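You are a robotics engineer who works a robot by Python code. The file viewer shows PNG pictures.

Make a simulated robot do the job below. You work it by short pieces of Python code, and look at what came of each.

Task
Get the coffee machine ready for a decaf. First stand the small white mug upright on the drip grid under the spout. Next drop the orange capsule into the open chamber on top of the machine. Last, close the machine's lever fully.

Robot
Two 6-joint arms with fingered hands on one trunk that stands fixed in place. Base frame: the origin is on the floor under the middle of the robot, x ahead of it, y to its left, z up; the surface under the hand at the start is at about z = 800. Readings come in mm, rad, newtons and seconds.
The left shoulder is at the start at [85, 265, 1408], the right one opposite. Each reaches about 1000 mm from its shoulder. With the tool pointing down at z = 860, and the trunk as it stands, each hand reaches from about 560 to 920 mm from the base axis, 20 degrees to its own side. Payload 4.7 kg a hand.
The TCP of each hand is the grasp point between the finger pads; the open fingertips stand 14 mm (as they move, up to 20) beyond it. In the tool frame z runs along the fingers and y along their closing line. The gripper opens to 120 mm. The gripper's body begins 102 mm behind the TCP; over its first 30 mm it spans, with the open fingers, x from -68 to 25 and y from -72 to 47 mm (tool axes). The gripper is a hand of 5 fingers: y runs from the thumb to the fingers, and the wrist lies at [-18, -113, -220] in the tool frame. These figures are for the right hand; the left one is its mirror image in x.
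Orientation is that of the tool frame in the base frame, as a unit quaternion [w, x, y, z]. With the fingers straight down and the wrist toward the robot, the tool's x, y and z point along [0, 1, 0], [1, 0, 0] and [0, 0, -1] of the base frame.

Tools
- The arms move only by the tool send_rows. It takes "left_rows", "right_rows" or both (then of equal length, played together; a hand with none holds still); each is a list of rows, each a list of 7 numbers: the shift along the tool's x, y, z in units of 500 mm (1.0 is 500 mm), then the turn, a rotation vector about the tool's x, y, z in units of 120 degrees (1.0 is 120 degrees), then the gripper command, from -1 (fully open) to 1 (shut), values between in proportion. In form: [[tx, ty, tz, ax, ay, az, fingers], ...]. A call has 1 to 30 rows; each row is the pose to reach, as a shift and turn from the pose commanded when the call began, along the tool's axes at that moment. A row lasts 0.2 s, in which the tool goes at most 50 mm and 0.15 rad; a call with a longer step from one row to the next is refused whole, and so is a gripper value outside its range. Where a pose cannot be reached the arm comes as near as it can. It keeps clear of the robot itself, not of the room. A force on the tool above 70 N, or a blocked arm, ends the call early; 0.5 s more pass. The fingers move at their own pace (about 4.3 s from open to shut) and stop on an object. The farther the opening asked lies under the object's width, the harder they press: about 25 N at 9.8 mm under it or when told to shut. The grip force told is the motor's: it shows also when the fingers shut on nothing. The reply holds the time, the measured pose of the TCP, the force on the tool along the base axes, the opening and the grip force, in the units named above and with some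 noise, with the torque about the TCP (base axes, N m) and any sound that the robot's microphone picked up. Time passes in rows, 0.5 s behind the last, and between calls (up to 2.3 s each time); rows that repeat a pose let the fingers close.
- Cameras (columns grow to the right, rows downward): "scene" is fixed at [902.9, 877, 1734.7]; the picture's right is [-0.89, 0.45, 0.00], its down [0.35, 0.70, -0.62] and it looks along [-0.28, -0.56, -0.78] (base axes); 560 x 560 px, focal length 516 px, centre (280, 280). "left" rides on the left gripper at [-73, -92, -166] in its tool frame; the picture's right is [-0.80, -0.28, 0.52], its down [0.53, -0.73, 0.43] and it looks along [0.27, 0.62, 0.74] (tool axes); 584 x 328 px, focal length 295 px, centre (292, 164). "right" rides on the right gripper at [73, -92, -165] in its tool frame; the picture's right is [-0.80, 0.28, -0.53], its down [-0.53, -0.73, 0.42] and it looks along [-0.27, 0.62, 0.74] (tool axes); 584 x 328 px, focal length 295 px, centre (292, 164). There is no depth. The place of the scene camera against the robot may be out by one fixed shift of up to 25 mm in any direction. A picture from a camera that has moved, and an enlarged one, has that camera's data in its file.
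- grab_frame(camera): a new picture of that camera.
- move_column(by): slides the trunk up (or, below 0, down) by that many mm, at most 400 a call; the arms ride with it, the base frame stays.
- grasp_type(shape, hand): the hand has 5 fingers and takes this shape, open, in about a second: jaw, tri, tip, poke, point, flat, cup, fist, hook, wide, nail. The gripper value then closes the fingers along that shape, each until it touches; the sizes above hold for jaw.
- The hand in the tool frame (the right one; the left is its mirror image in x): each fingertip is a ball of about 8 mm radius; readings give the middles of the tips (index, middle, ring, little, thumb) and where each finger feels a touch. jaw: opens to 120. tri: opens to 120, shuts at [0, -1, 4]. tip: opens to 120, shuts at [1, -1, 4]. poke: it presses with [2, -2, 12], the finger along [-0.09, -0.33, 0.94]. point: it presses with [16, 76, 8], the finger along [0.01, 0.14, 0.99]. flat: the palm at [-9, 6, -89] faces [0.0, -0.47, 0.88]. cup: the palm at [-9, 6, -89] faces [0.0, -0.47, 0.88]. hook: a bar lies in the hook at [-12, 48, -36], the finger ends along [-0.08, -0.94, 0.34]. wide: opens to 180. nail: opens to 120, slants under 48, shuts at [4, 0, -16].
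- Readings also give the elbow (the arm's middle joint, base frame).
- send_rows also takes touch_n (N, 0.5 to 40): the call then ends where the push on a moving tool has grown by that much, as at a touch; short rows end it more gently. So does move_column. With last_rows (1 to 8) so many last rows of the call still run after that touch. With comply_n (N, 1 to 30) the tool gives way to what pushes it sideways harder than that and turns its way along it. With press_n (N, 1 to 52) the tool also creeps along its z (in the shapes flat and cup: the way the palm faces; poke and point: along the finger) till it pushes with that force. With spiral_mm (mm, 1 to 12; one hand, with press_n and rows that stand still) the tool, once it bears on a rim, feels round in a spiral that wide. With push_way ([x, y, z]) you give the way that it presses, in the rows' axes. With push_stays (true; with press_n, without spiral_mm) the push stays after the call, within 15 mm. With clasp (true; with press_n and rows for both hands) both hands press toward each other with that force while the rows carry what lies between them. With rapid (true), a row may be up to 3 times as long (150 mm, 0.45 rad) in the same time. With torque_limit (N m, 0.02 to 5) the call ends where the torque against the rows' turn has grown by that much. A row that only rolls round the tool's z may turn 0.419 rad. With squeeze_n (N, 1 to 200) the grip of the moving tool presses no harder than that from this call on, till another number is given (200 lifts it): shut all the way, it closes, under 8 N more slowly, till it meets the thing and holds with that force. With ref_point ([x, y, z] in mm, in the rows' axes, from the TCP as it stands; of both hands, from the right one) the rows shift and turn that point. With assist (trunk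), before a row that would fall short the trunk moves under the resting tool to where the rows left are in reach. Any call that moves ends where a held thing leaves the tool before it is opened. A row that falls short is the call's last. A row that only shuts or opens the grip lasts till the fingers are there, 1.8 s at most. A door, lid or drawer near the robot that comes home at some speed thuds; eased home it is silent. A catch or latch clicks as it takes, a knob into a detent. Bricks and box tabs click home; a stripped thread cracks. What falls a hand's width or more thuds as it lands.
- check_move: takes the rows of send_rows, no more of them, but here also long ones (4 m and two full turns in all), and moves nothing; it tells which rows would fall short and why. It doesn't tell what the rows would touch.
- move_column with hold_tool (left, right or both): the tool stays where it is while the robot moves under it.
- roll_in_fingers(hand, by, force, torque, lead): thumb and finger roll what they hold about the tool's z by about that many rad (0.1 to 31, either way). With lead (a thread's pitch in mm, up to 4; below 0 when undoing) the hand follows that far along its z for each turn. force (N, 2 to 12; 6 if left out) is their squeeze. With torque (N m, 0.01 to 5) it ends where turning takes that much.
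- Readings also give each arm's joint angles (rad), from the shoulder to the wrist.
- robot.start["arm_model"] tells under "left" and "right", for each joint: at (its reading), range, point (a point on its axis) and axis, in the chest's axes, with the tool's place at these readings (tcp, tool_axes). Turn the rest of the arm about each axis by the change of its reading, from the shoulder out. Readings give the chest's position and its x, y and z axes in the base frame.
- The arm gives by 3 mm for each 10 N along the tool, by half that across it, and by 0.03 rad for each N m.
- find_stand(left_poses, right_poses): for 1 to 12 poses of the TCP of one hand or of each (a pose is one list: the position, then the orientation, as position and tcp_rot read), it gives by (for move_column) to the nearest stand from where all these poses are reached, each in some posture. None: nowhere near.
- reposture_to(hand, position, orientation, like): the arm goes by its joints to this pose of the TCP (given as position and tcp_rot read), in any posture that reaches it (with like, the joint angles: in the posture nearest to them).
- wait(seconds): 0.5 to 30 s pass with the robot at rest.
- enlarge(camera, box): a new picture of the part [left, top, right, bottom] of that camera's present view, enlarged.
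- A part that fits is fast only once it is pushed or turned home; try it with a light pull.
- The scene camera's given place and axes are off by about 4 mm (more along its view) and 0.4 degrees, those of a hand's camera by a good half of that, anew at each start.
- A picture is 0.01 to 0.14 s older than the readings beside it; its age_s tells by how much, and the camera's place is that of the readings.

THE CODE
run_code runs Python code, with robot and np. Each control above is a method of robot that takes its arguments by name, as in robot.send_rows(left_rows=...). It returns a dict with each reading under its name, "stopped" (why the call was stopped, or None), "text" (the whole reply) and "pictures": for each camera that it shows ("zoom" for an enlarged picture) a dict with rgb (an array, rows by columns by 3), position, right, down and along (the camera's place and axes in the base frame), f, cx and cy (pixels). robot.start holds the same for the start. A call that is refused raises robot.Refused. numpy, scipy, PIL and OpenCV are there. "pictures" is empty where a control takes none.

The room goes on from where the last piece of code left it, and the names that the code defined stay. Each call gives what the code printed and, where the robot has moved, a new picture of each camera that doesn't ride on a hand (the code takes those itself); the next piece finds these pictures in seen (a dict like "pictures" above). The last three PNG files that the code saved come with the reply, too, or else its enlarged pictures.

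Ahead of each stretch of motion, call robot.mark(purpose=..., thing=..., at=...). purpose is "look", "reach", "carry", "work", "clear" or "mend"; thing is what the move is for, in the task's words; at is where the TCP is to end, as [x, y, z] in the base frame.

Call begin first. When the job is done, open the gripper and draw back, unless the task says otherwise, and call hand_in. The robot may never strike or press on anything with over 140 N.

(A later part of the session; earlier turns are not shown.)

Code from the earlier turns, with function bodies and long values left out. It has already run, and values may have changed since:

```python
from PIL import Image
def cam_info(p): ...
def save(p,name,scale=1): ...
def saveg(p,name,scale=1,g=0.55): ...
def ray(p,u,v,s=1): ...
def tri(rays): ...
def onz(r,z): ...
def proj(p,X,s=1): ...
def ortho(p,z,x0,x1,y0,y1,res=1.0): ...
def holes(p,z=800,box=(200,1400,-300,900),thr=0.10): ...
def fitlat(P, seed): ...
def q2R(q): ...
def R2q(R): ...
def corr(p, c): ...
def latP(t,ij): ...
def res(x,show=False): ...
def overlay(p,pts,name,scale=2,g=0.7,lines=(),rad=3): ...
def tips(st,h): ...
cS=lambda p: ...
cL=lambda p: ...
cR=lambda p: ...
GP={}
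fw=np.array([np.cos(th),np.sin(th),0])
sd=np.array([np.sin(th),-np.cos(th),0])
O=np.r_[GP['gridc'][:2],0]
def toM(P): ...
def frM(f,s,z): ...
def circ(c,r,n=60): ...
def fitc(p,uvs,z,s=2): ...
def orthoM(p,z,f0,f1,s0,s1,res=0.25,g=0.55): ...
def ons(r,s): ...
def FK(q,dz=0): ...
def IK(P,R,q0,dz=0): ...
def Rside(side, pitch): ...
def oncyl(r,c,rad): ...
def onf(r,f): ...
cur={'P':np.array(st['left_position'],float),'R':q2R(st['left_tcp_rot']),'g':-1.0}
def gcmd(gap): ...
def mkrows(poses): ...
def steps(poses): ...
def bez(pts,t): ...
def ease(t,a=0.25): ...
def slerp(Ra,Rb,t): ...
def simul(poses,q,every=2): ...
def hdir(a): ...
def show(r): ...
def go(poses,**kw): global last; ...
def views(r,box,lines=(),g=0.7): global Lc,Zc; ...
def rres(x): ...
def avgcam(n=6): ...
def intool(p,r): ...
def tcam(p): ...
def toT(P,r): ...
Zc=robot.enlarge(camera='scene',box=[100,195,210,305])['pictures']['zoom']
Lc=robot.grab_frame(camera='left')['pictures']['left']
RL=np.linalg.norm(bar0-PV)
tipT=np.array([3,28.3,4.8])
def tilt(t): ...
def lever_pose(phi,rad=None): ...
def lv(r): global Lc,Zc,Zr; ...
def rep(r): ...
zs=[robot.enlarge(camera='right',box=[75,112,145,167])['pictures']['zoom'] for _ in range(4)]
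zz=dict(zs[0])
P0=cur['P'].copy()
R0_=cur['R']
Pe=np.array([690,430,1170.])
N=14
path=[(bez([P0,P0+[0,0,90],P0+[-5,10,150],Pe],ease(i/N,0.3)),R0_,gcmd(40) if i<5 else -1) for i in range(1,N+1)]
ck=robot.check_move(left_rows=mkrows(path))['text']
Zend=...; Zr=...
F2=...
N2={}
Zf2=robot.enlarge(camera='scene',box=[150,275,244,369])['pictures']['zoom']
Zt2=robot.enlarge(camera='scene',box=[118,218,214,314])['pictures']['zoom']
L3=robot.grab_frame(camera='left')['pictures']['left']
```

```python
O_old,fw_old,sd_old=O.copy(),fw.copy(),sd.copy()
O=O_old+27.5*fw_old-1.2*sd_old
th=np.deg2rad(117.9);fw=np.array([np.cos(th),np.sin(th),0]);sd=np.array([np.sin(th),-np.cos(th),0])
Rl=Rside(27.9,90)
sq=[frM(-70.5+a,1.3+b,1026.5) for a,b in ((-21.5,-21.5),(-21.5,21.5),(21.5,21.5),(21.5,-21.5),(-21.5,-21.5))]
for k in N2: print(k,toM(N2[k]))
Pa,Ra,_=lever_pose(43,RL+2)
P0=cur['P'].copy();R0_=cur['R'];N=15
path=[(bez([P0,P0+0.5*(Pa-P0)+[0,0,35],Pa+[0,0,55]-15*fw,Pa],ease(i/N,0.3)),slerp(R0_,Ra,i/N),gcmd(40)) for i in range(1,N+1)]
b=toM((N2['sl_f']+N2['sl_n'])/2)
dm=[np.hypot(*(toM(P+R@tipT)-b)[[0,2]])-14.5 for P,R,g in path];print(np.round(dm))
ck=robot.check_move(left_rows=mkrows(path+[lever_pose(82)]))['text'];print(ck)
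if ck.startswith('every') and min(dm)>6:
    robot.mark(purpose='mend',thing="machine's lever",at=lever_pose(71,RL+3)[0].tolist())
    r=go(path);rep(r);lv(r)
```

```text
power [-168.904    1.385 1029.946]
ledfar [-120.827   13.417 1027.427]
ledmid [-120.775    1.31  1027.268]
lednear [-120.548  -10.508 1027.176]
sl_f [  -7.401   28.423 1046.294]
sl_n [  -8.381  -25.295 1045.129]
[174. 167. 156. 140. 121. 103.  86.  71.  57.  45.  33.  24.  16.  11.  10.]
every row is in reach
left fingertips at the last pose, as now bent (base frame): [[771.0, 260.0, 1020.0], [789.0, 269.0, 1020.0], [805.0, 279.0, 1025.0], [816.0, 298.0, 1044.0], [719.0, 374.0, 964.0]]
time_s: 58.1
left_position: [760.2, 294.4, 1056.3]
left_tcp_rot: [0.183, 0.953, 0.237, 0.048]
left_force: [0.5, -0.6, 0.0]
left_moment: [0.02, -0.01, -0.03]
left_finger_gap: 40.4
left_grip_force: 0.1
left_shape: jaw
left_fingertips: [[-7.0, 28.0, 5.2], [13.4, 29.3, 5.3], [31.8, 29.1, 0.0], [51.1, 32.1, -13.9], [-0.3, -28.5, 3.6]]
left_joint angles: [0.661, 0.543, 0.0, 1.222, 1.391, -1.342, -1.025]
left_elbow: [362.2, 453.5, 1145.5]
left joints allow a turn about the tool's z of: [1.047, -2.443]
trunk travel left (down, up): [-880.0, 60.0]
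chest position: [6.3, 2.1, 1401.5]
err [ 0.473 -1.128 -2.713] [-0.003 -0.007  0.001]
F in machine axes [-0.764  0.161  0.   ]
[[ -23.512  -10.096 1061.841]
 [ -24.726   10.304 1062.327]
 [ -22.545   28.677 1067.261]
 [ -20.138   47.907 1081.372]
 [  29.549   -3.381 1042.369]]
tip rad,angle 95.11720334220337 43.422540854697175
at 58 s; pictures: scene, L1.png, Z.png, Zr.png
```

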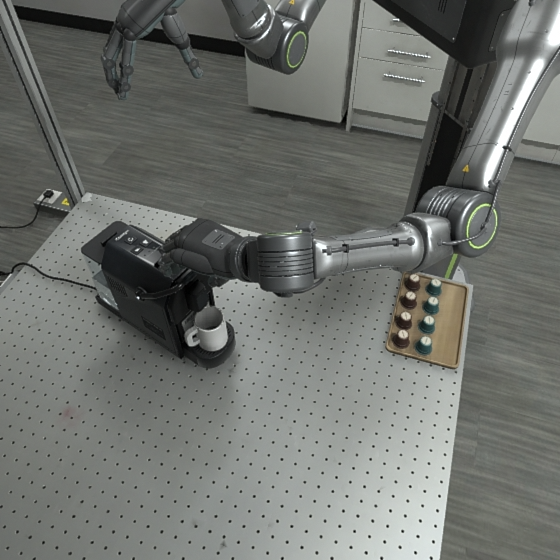

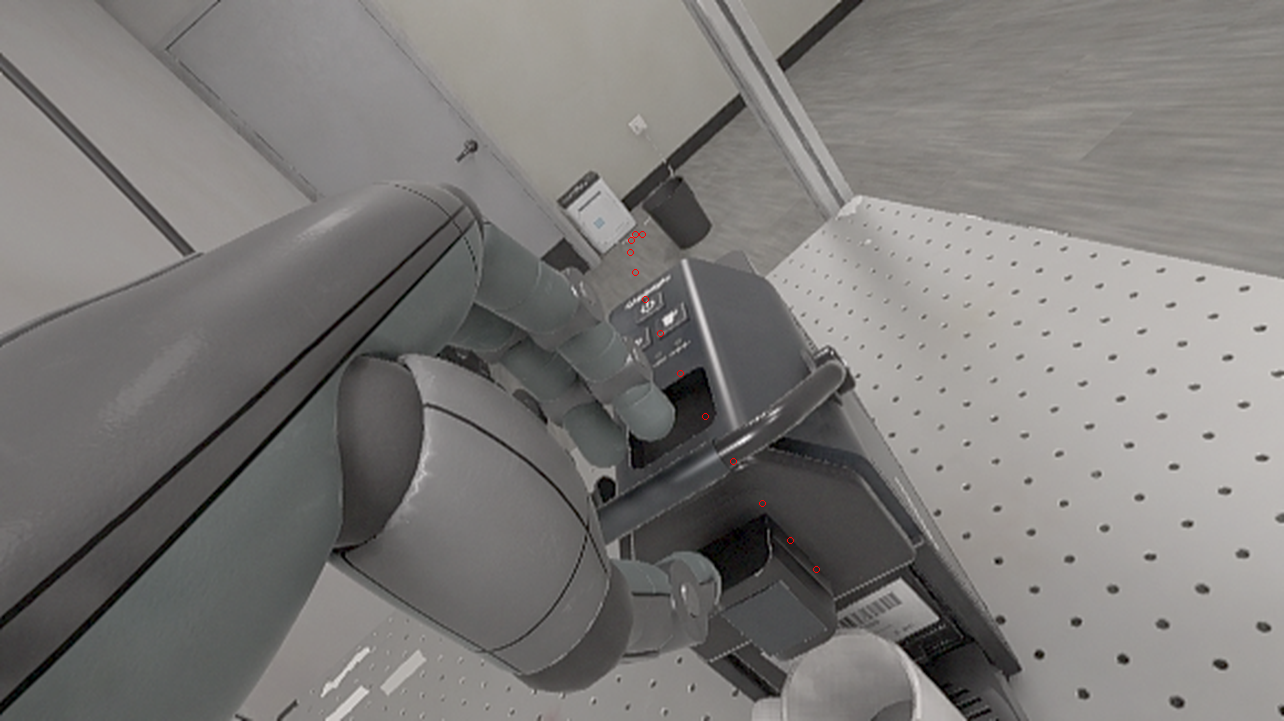

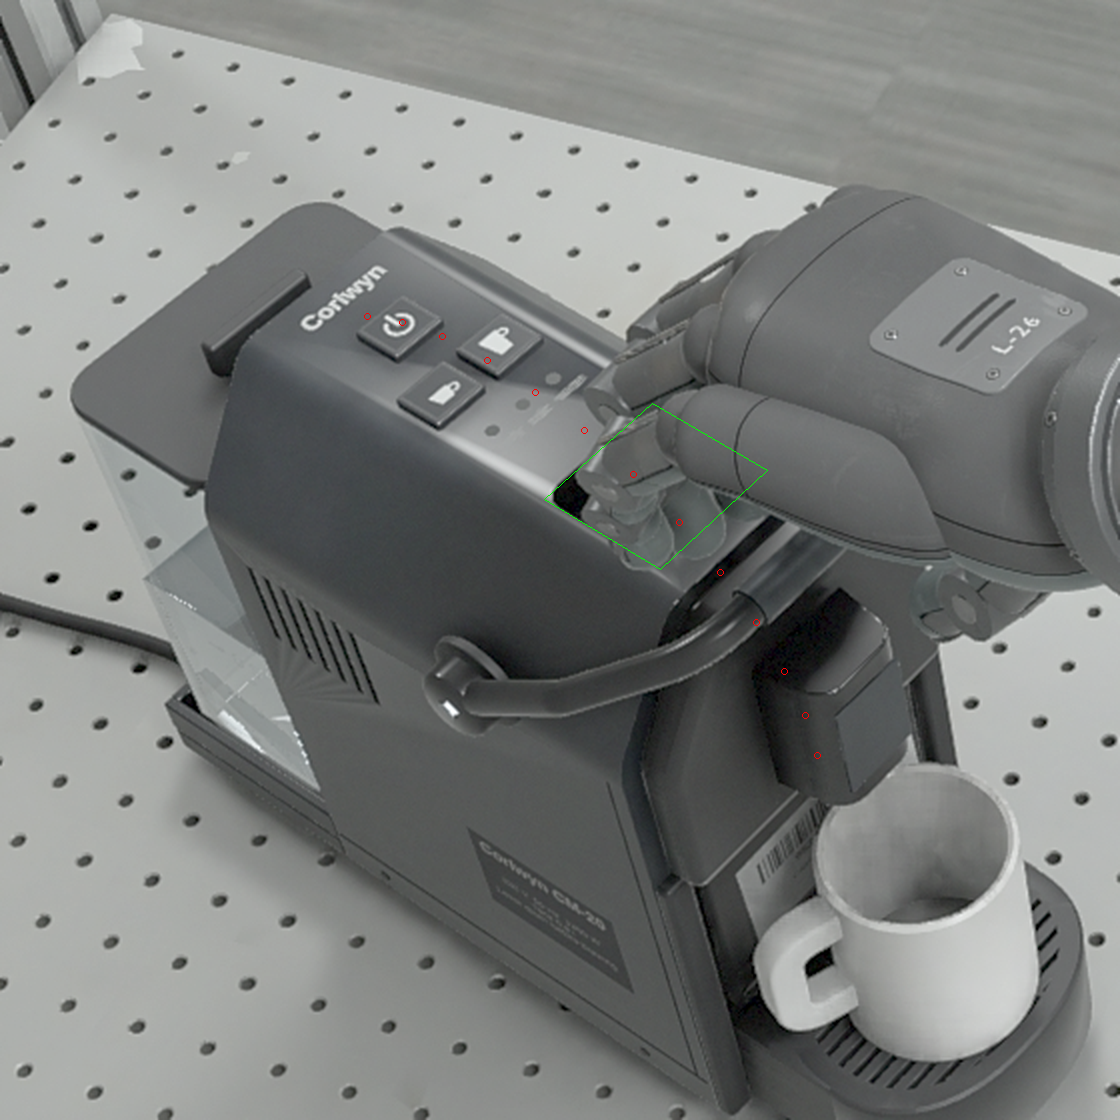

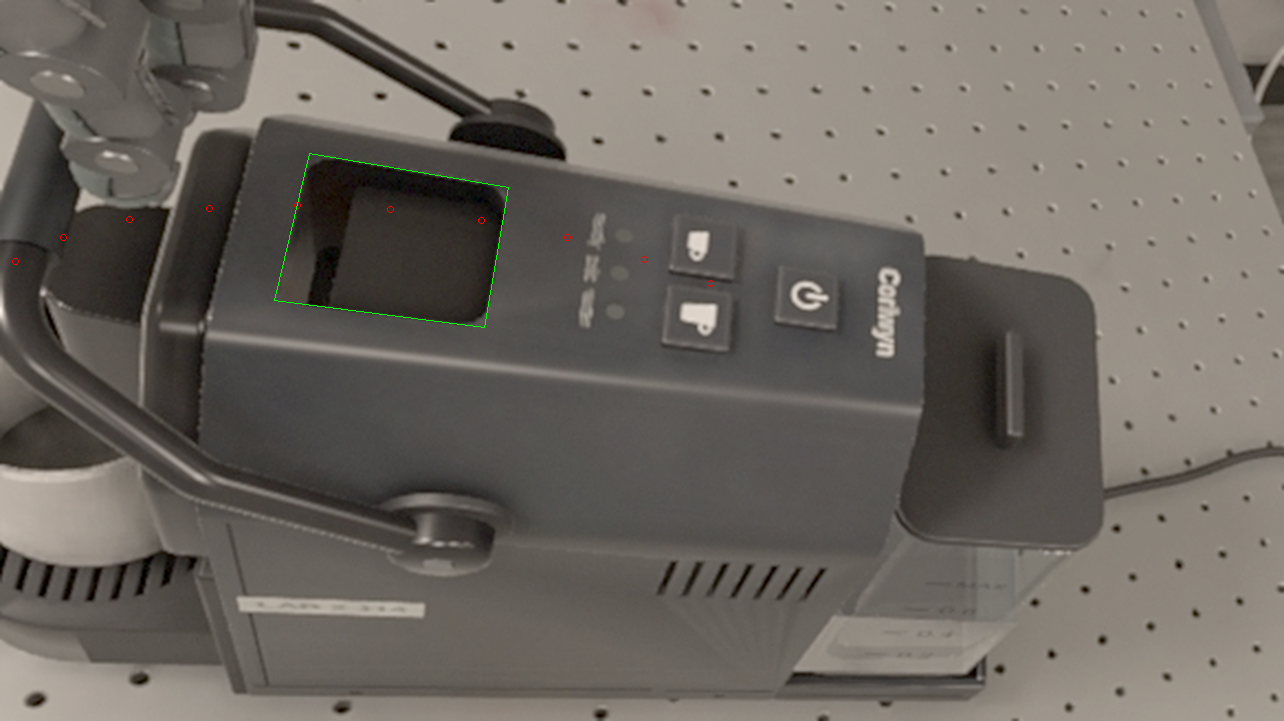

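```python
cur['P']=cur['P']+np.array([0.4,-1.5,-3.0])
phis=np.r_[47,51,55,59,np.arange(62,81,2.0)]
path=[lever_pose(p,RL+2.0+1.0*np.clip((p-55)/15,0,1)) for p in phis]
Pl,Rl_,g=path[-1]
path+=[(Pl+[0,0,d],Rl_,g) for d in (12,28,42)]
r=go(path,touch_n=15,last_rows=3);rep(r)
Zc2=robot.enlarge(camera='scene',box=[70,190,240,360])['pictures']['zoom']
overlay(cS(Zc2),[frM(9.286,29.2,1014.0)],'Z.png',lines=[sq,circ(frM(4.5,1.4,915),30)],g=0.55)
zs=[robot.enlarge(camera='right',box=[50,108,120,163])['pictures']['zoom'] for _ in range(3)]
zz=dict(zs[0]);zz['rgb']=np.clip(np.mean([z['rgb'] for z in zs],0)*2.5,0,255);saveg(zz,'a.png',2.4,0.6)
L3=robot.grab_frame(camera='left')['pictures']['left'];saveg(L3,'L1.png',2.2)
```

```text
time_s: 62.9
left_position: [746.4, 322.6, 1044.4]
left_tcp_rot: [0.21, 0.947, 0.236, 0.054]
left_force: [-0.2, -0.1, -0.2]
left_moment: [0.04, -0.02, 0.01]
left_finger_gap: 41.0
left_grip_force: 0.0
left_shape: jaw
left_fingertips: [[-7.0, 27.5, 4.4], [12.7, 28.3, 3.8], [31.8, 29.1, 0.0], [51.1, 32.1, -13.9], [-0.3, -28.5, 3.6]]
left_joint angles: [0.607, 0.59, 0.0, 1.204, 1.511, -1.311, -1.105]
left_elbow: [344.7, 476.2, 1138.0]
left joints allow a turn about the tool's z of: [1.396, -2.618]
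a touch in row 15; it went on from row 16
trunk travel left (down, up): [-880.0, 60.0]
chest position: [6.3, 1.9, 1401.5]
err [ 0.87   0.258 -0.236] [ 0.001 -0.003  0.002]
F in machine axes [ 0.005 -0.224 -0.2  ]
[[   9.014   -9.075 1052.036]
 [   8.587   10.623 1052.981]
 [   9.514   29.709 1056.822]
 [  12.725   48.958 1070.746]
 [  60.1     -2.416 1029.07 ]]
tip rad,angle 114.91007904766471 58.81054440089502
at 63 s; pictures: scene, Z.png, a.png, L1.png
```

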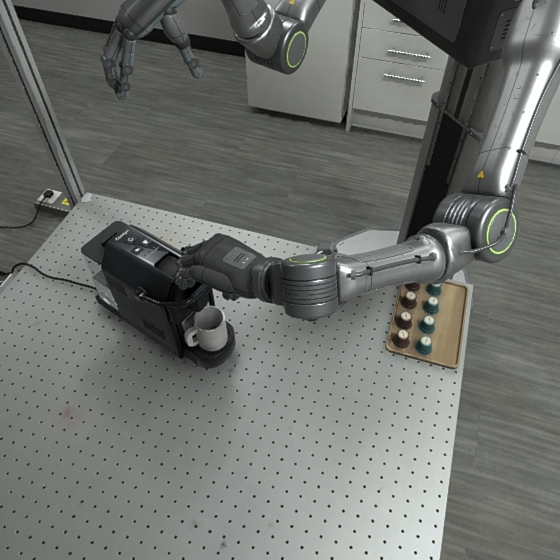

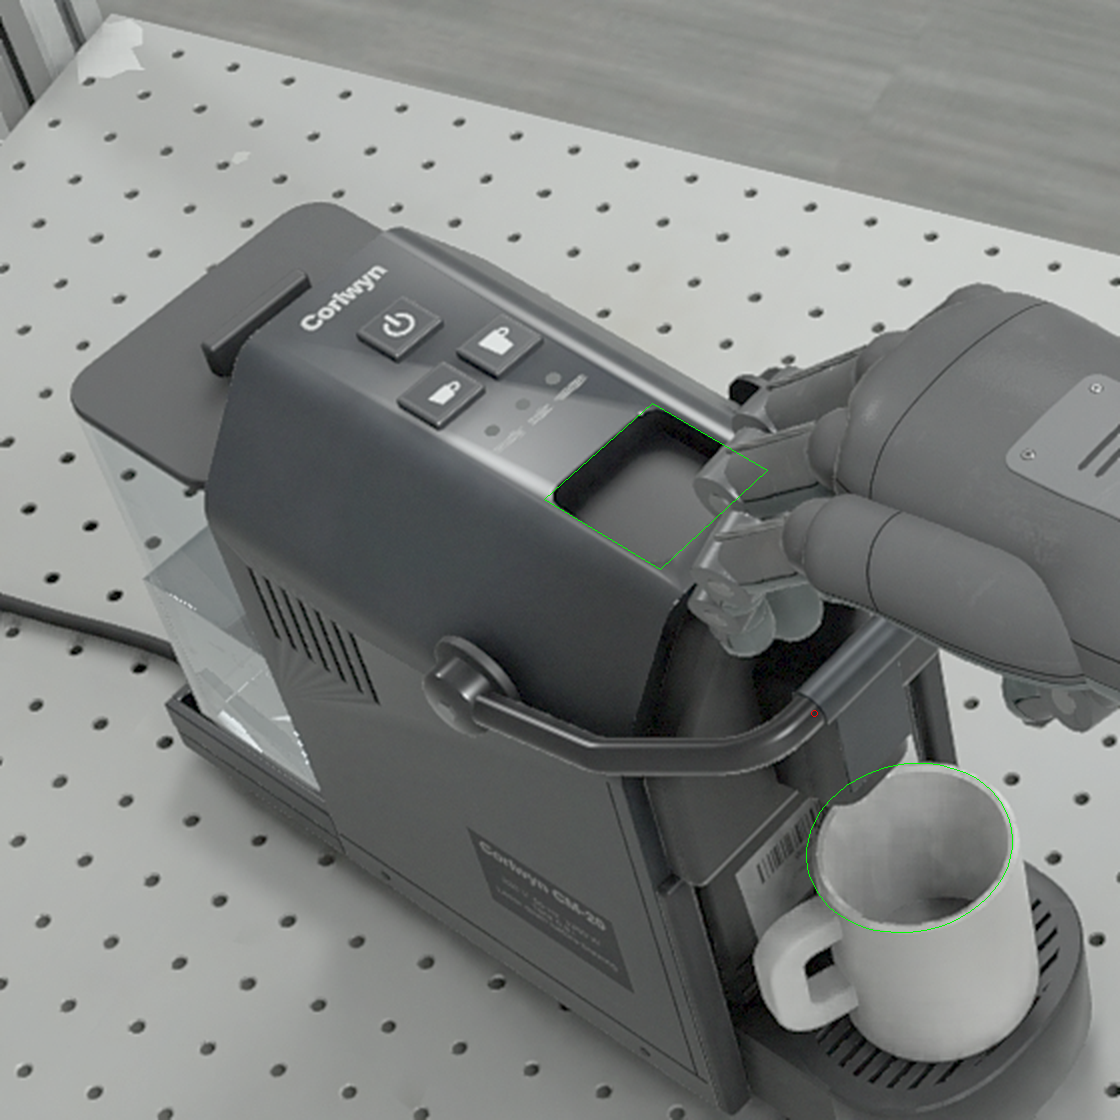

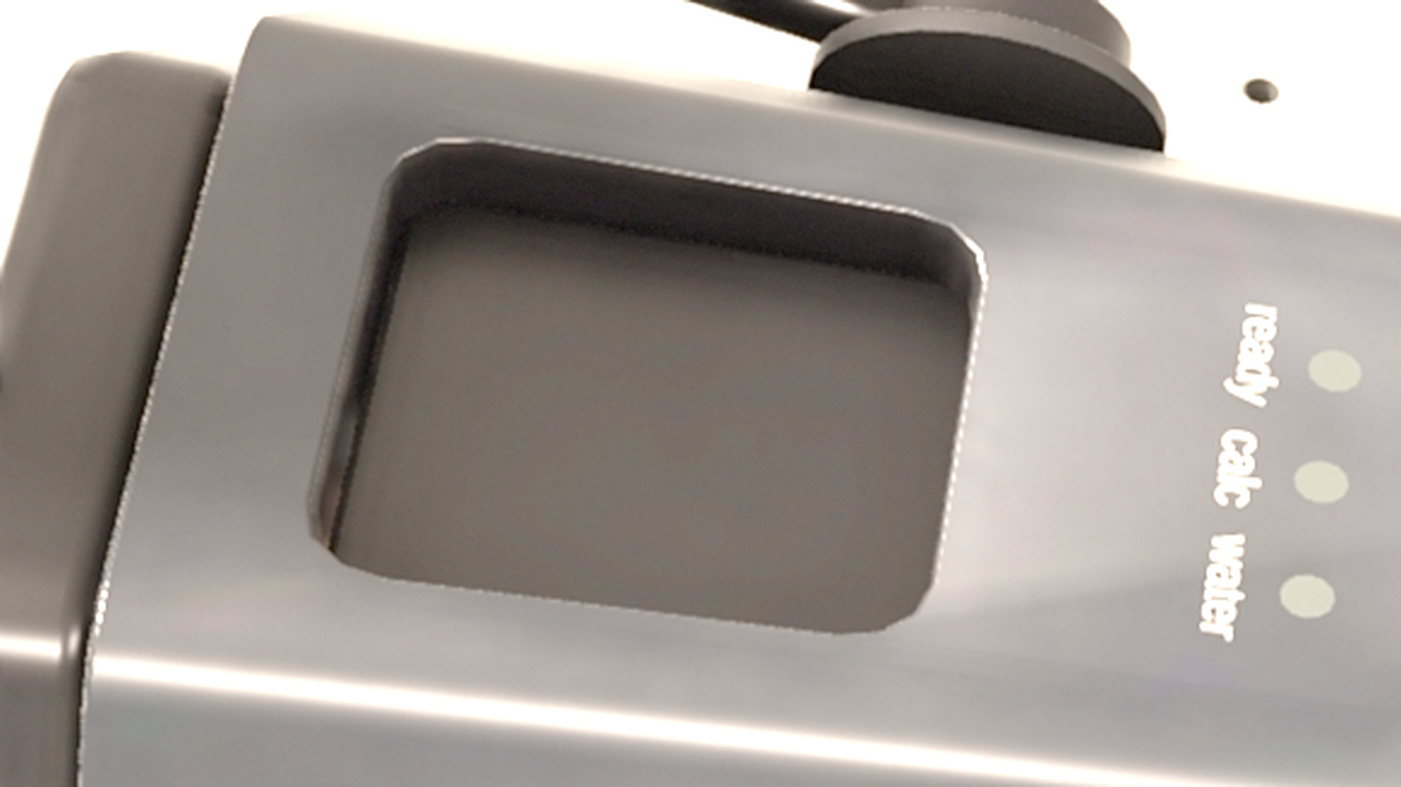

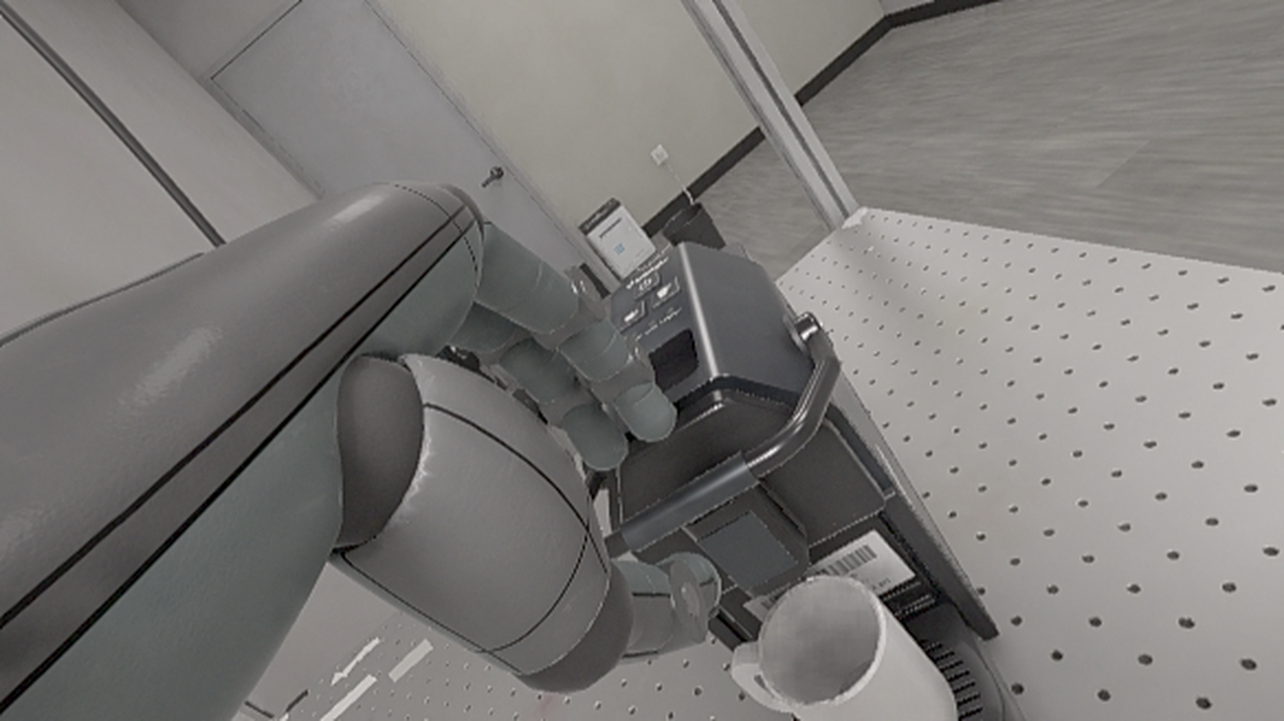

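```python
P0=cur['P'].copy();R0_=cur['R'];Pe=np.array([685,440,1170.]);N=13
path=[(bez([P0,P0+[-10,20,60],Pe],ease(i/N,0.3)),R0_,gcmd(40) if i<2 else -1) for i in range(1,N+1)]
robot.mark(purpose='clear',thing="machine's lever",at=Pe.tolist())
r=go(path)
Zf3=robot.enlarge(camera='scene',box=[150,275,244,369])['pictures']['zoom']
for k,uv in (('plate_tf',(558,283)),('plate_tn',(670,175)),('sp_top_near',(567,50)),('sp_top_far',(408,201))):
    print(k,toM(onz(ray(cS(Zf2),*uv,2),GP[k][2])))
c,_=fitc(cS(Zf2),[(720,366),(518,535),(890,505),(685,674),(830,395),(560,628),(840,610)],915.5);print('mug now',toM([*c[:2],915]),c[2],_)
overlay(cS(Zf3),[frM(9.286,29.2,1014.0)],'Zf.png',lines=[circ([*c[:2],915.5],30)],g=0.55)
Zend2=robot.enlarge(camera='scene',box=[70,190,250,370])['pictures']['zoom'];saveg(Zend2,'Z.png',2)
L4=robot.enlarge(camera='left',box=[290,130,480,328])['pictures']['zoom'];saveg(L4,'L1.png',2.2)
```

```text
time_s: 65.9
left_position: [684.7, 440.9, 1169.0]
left_tcp_rot: [0.212, 0.947, 0.236, 0.054]
left_force: [0.3, -0.5, 0.0]
left_moment: [-0.01, 0.02, 0.01]
left_finger_gap: 118.1
left_grip_force: 0.0
left_shape: jaw
left_fingertips: [[-6.8, 68.5, 3.3], [12.8, 67.6, 3.9], [32.3, 68.1, 0.6], [51.9, 66.9, -22.2], [0.5, -70.0, 1.6]]
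left_joint angles: [0.564, 0.929, 0.0, 1.34, 1.817, -1.381, -1.0]
left_elbow: [292.9, 588.7, 1217.7]
left joints allow a turn about the tool's z of: [0.873, -2.094]
trunk travel left (down, up): [-880.0, 60.0]
chest position: [5.8, 2.8, 1403.5]
err [-0.3  0.9 -1. ] [-0.003 -0.004  0.002]
plate_tf [ -0.754  14.05  988.221]
plate_tn [ -0.777 -11.879 987.61 ]
sp_top_near [-24.892 -17.062 995.681]
sp_top_far [-25.521  18.837 995.034]
mug now [  6.03    0.226 915.   ] 30.025782248459493 0.4176575808350762
at 66 s; pictures: scene, Zf.png, Z.png, L1.png
```

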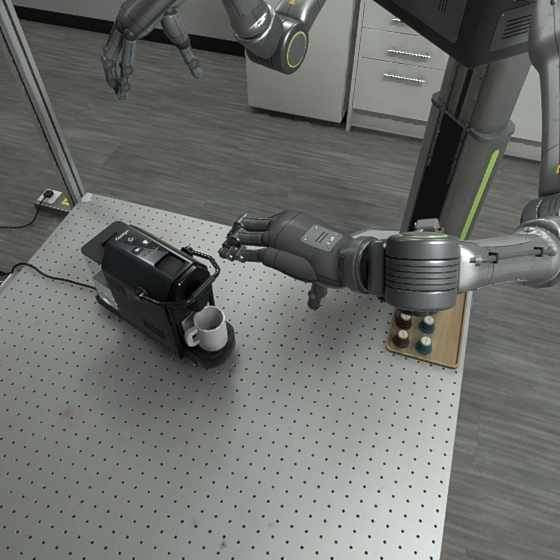

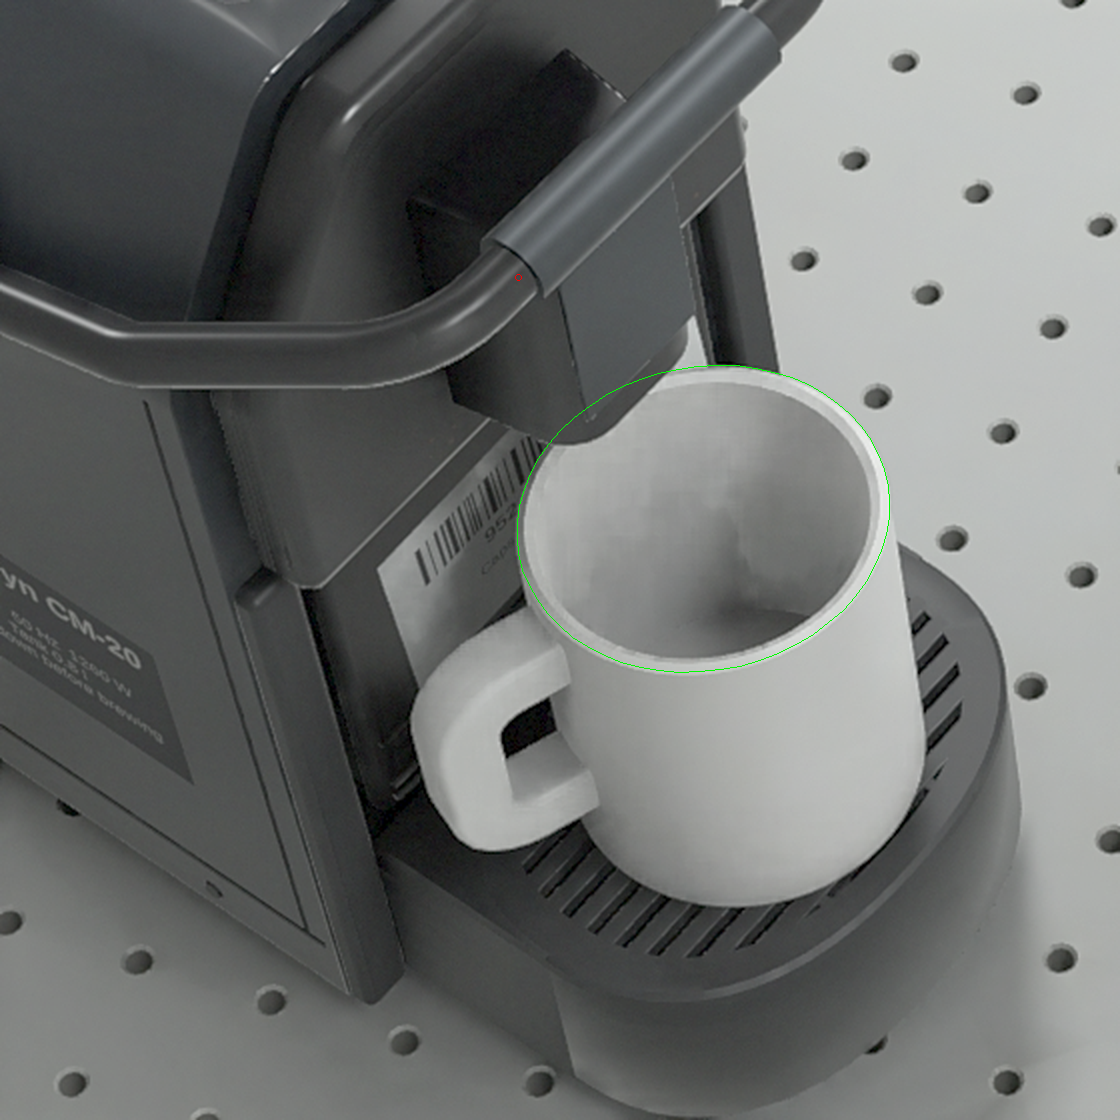

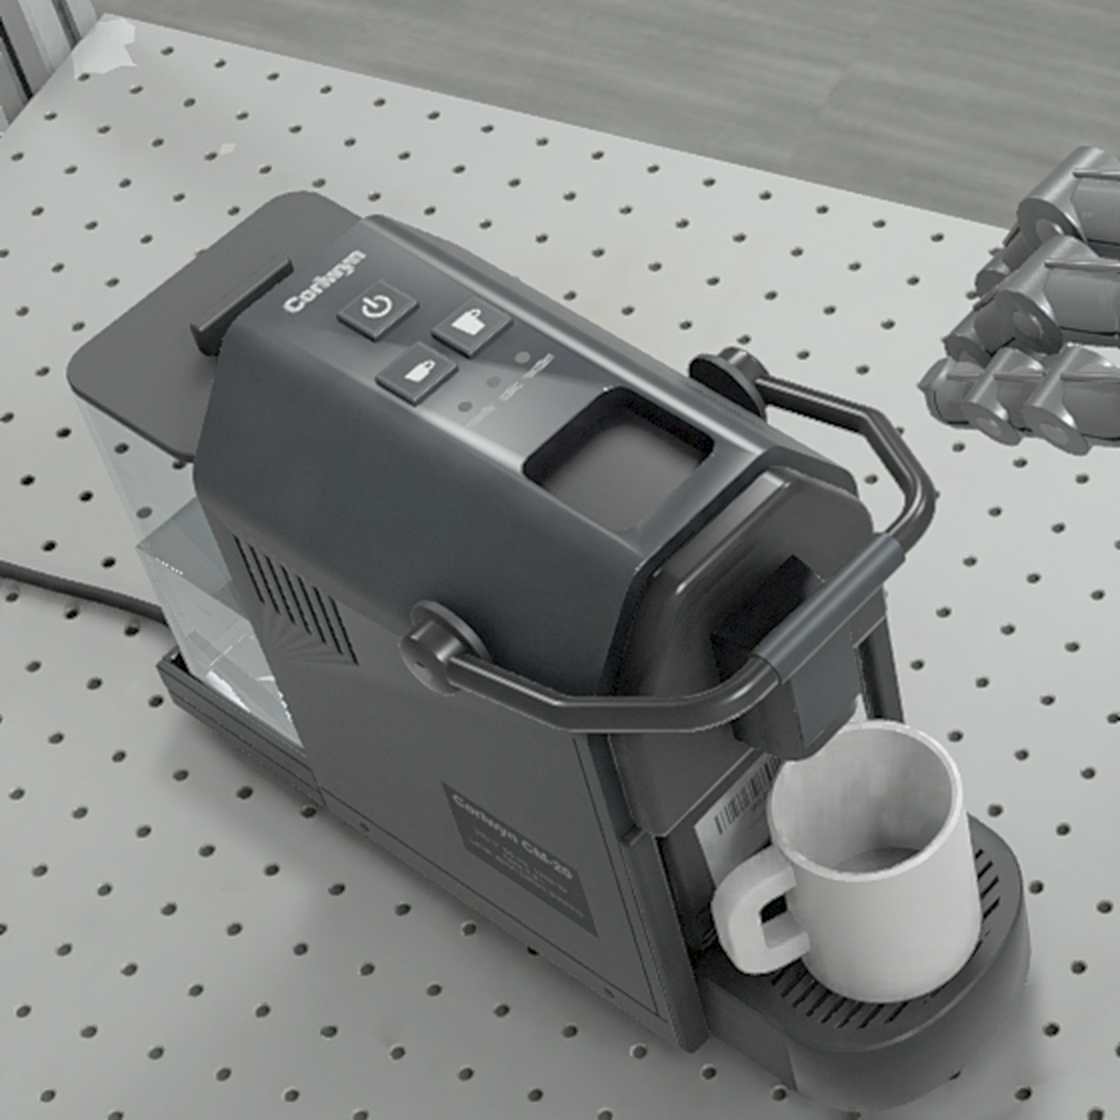

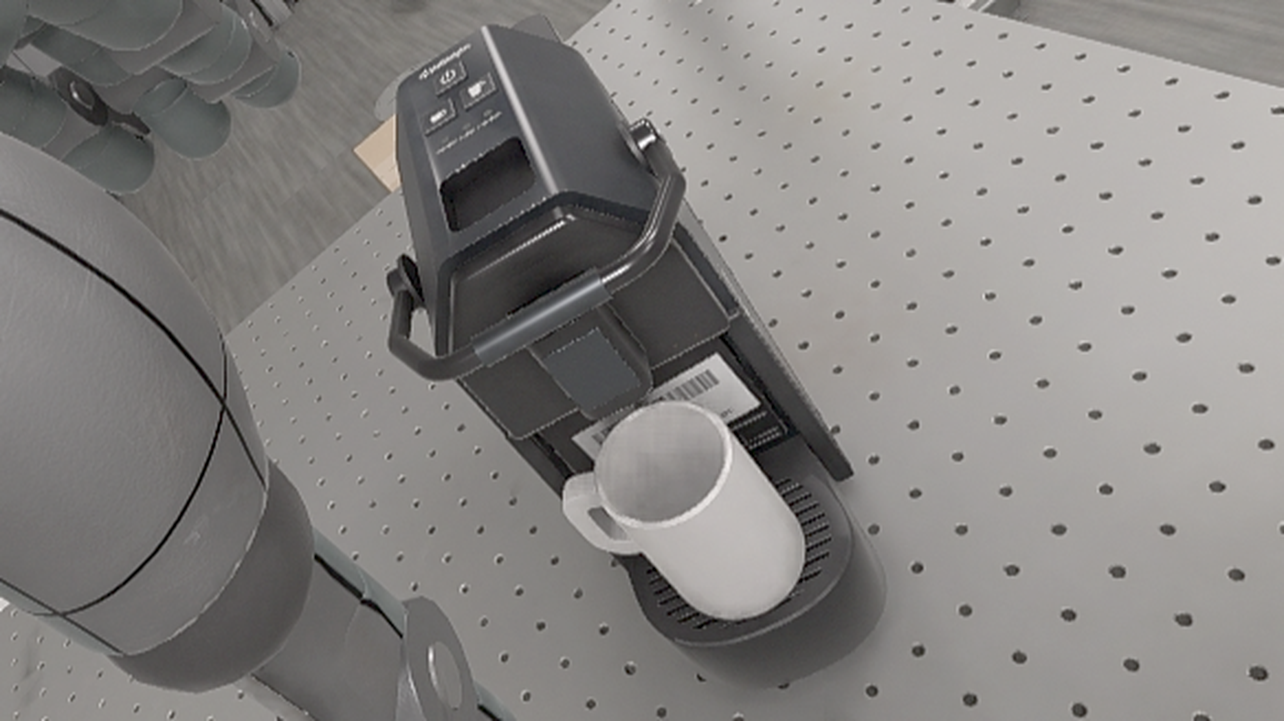

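Request:
hand_in()

```text
Handed in.
```

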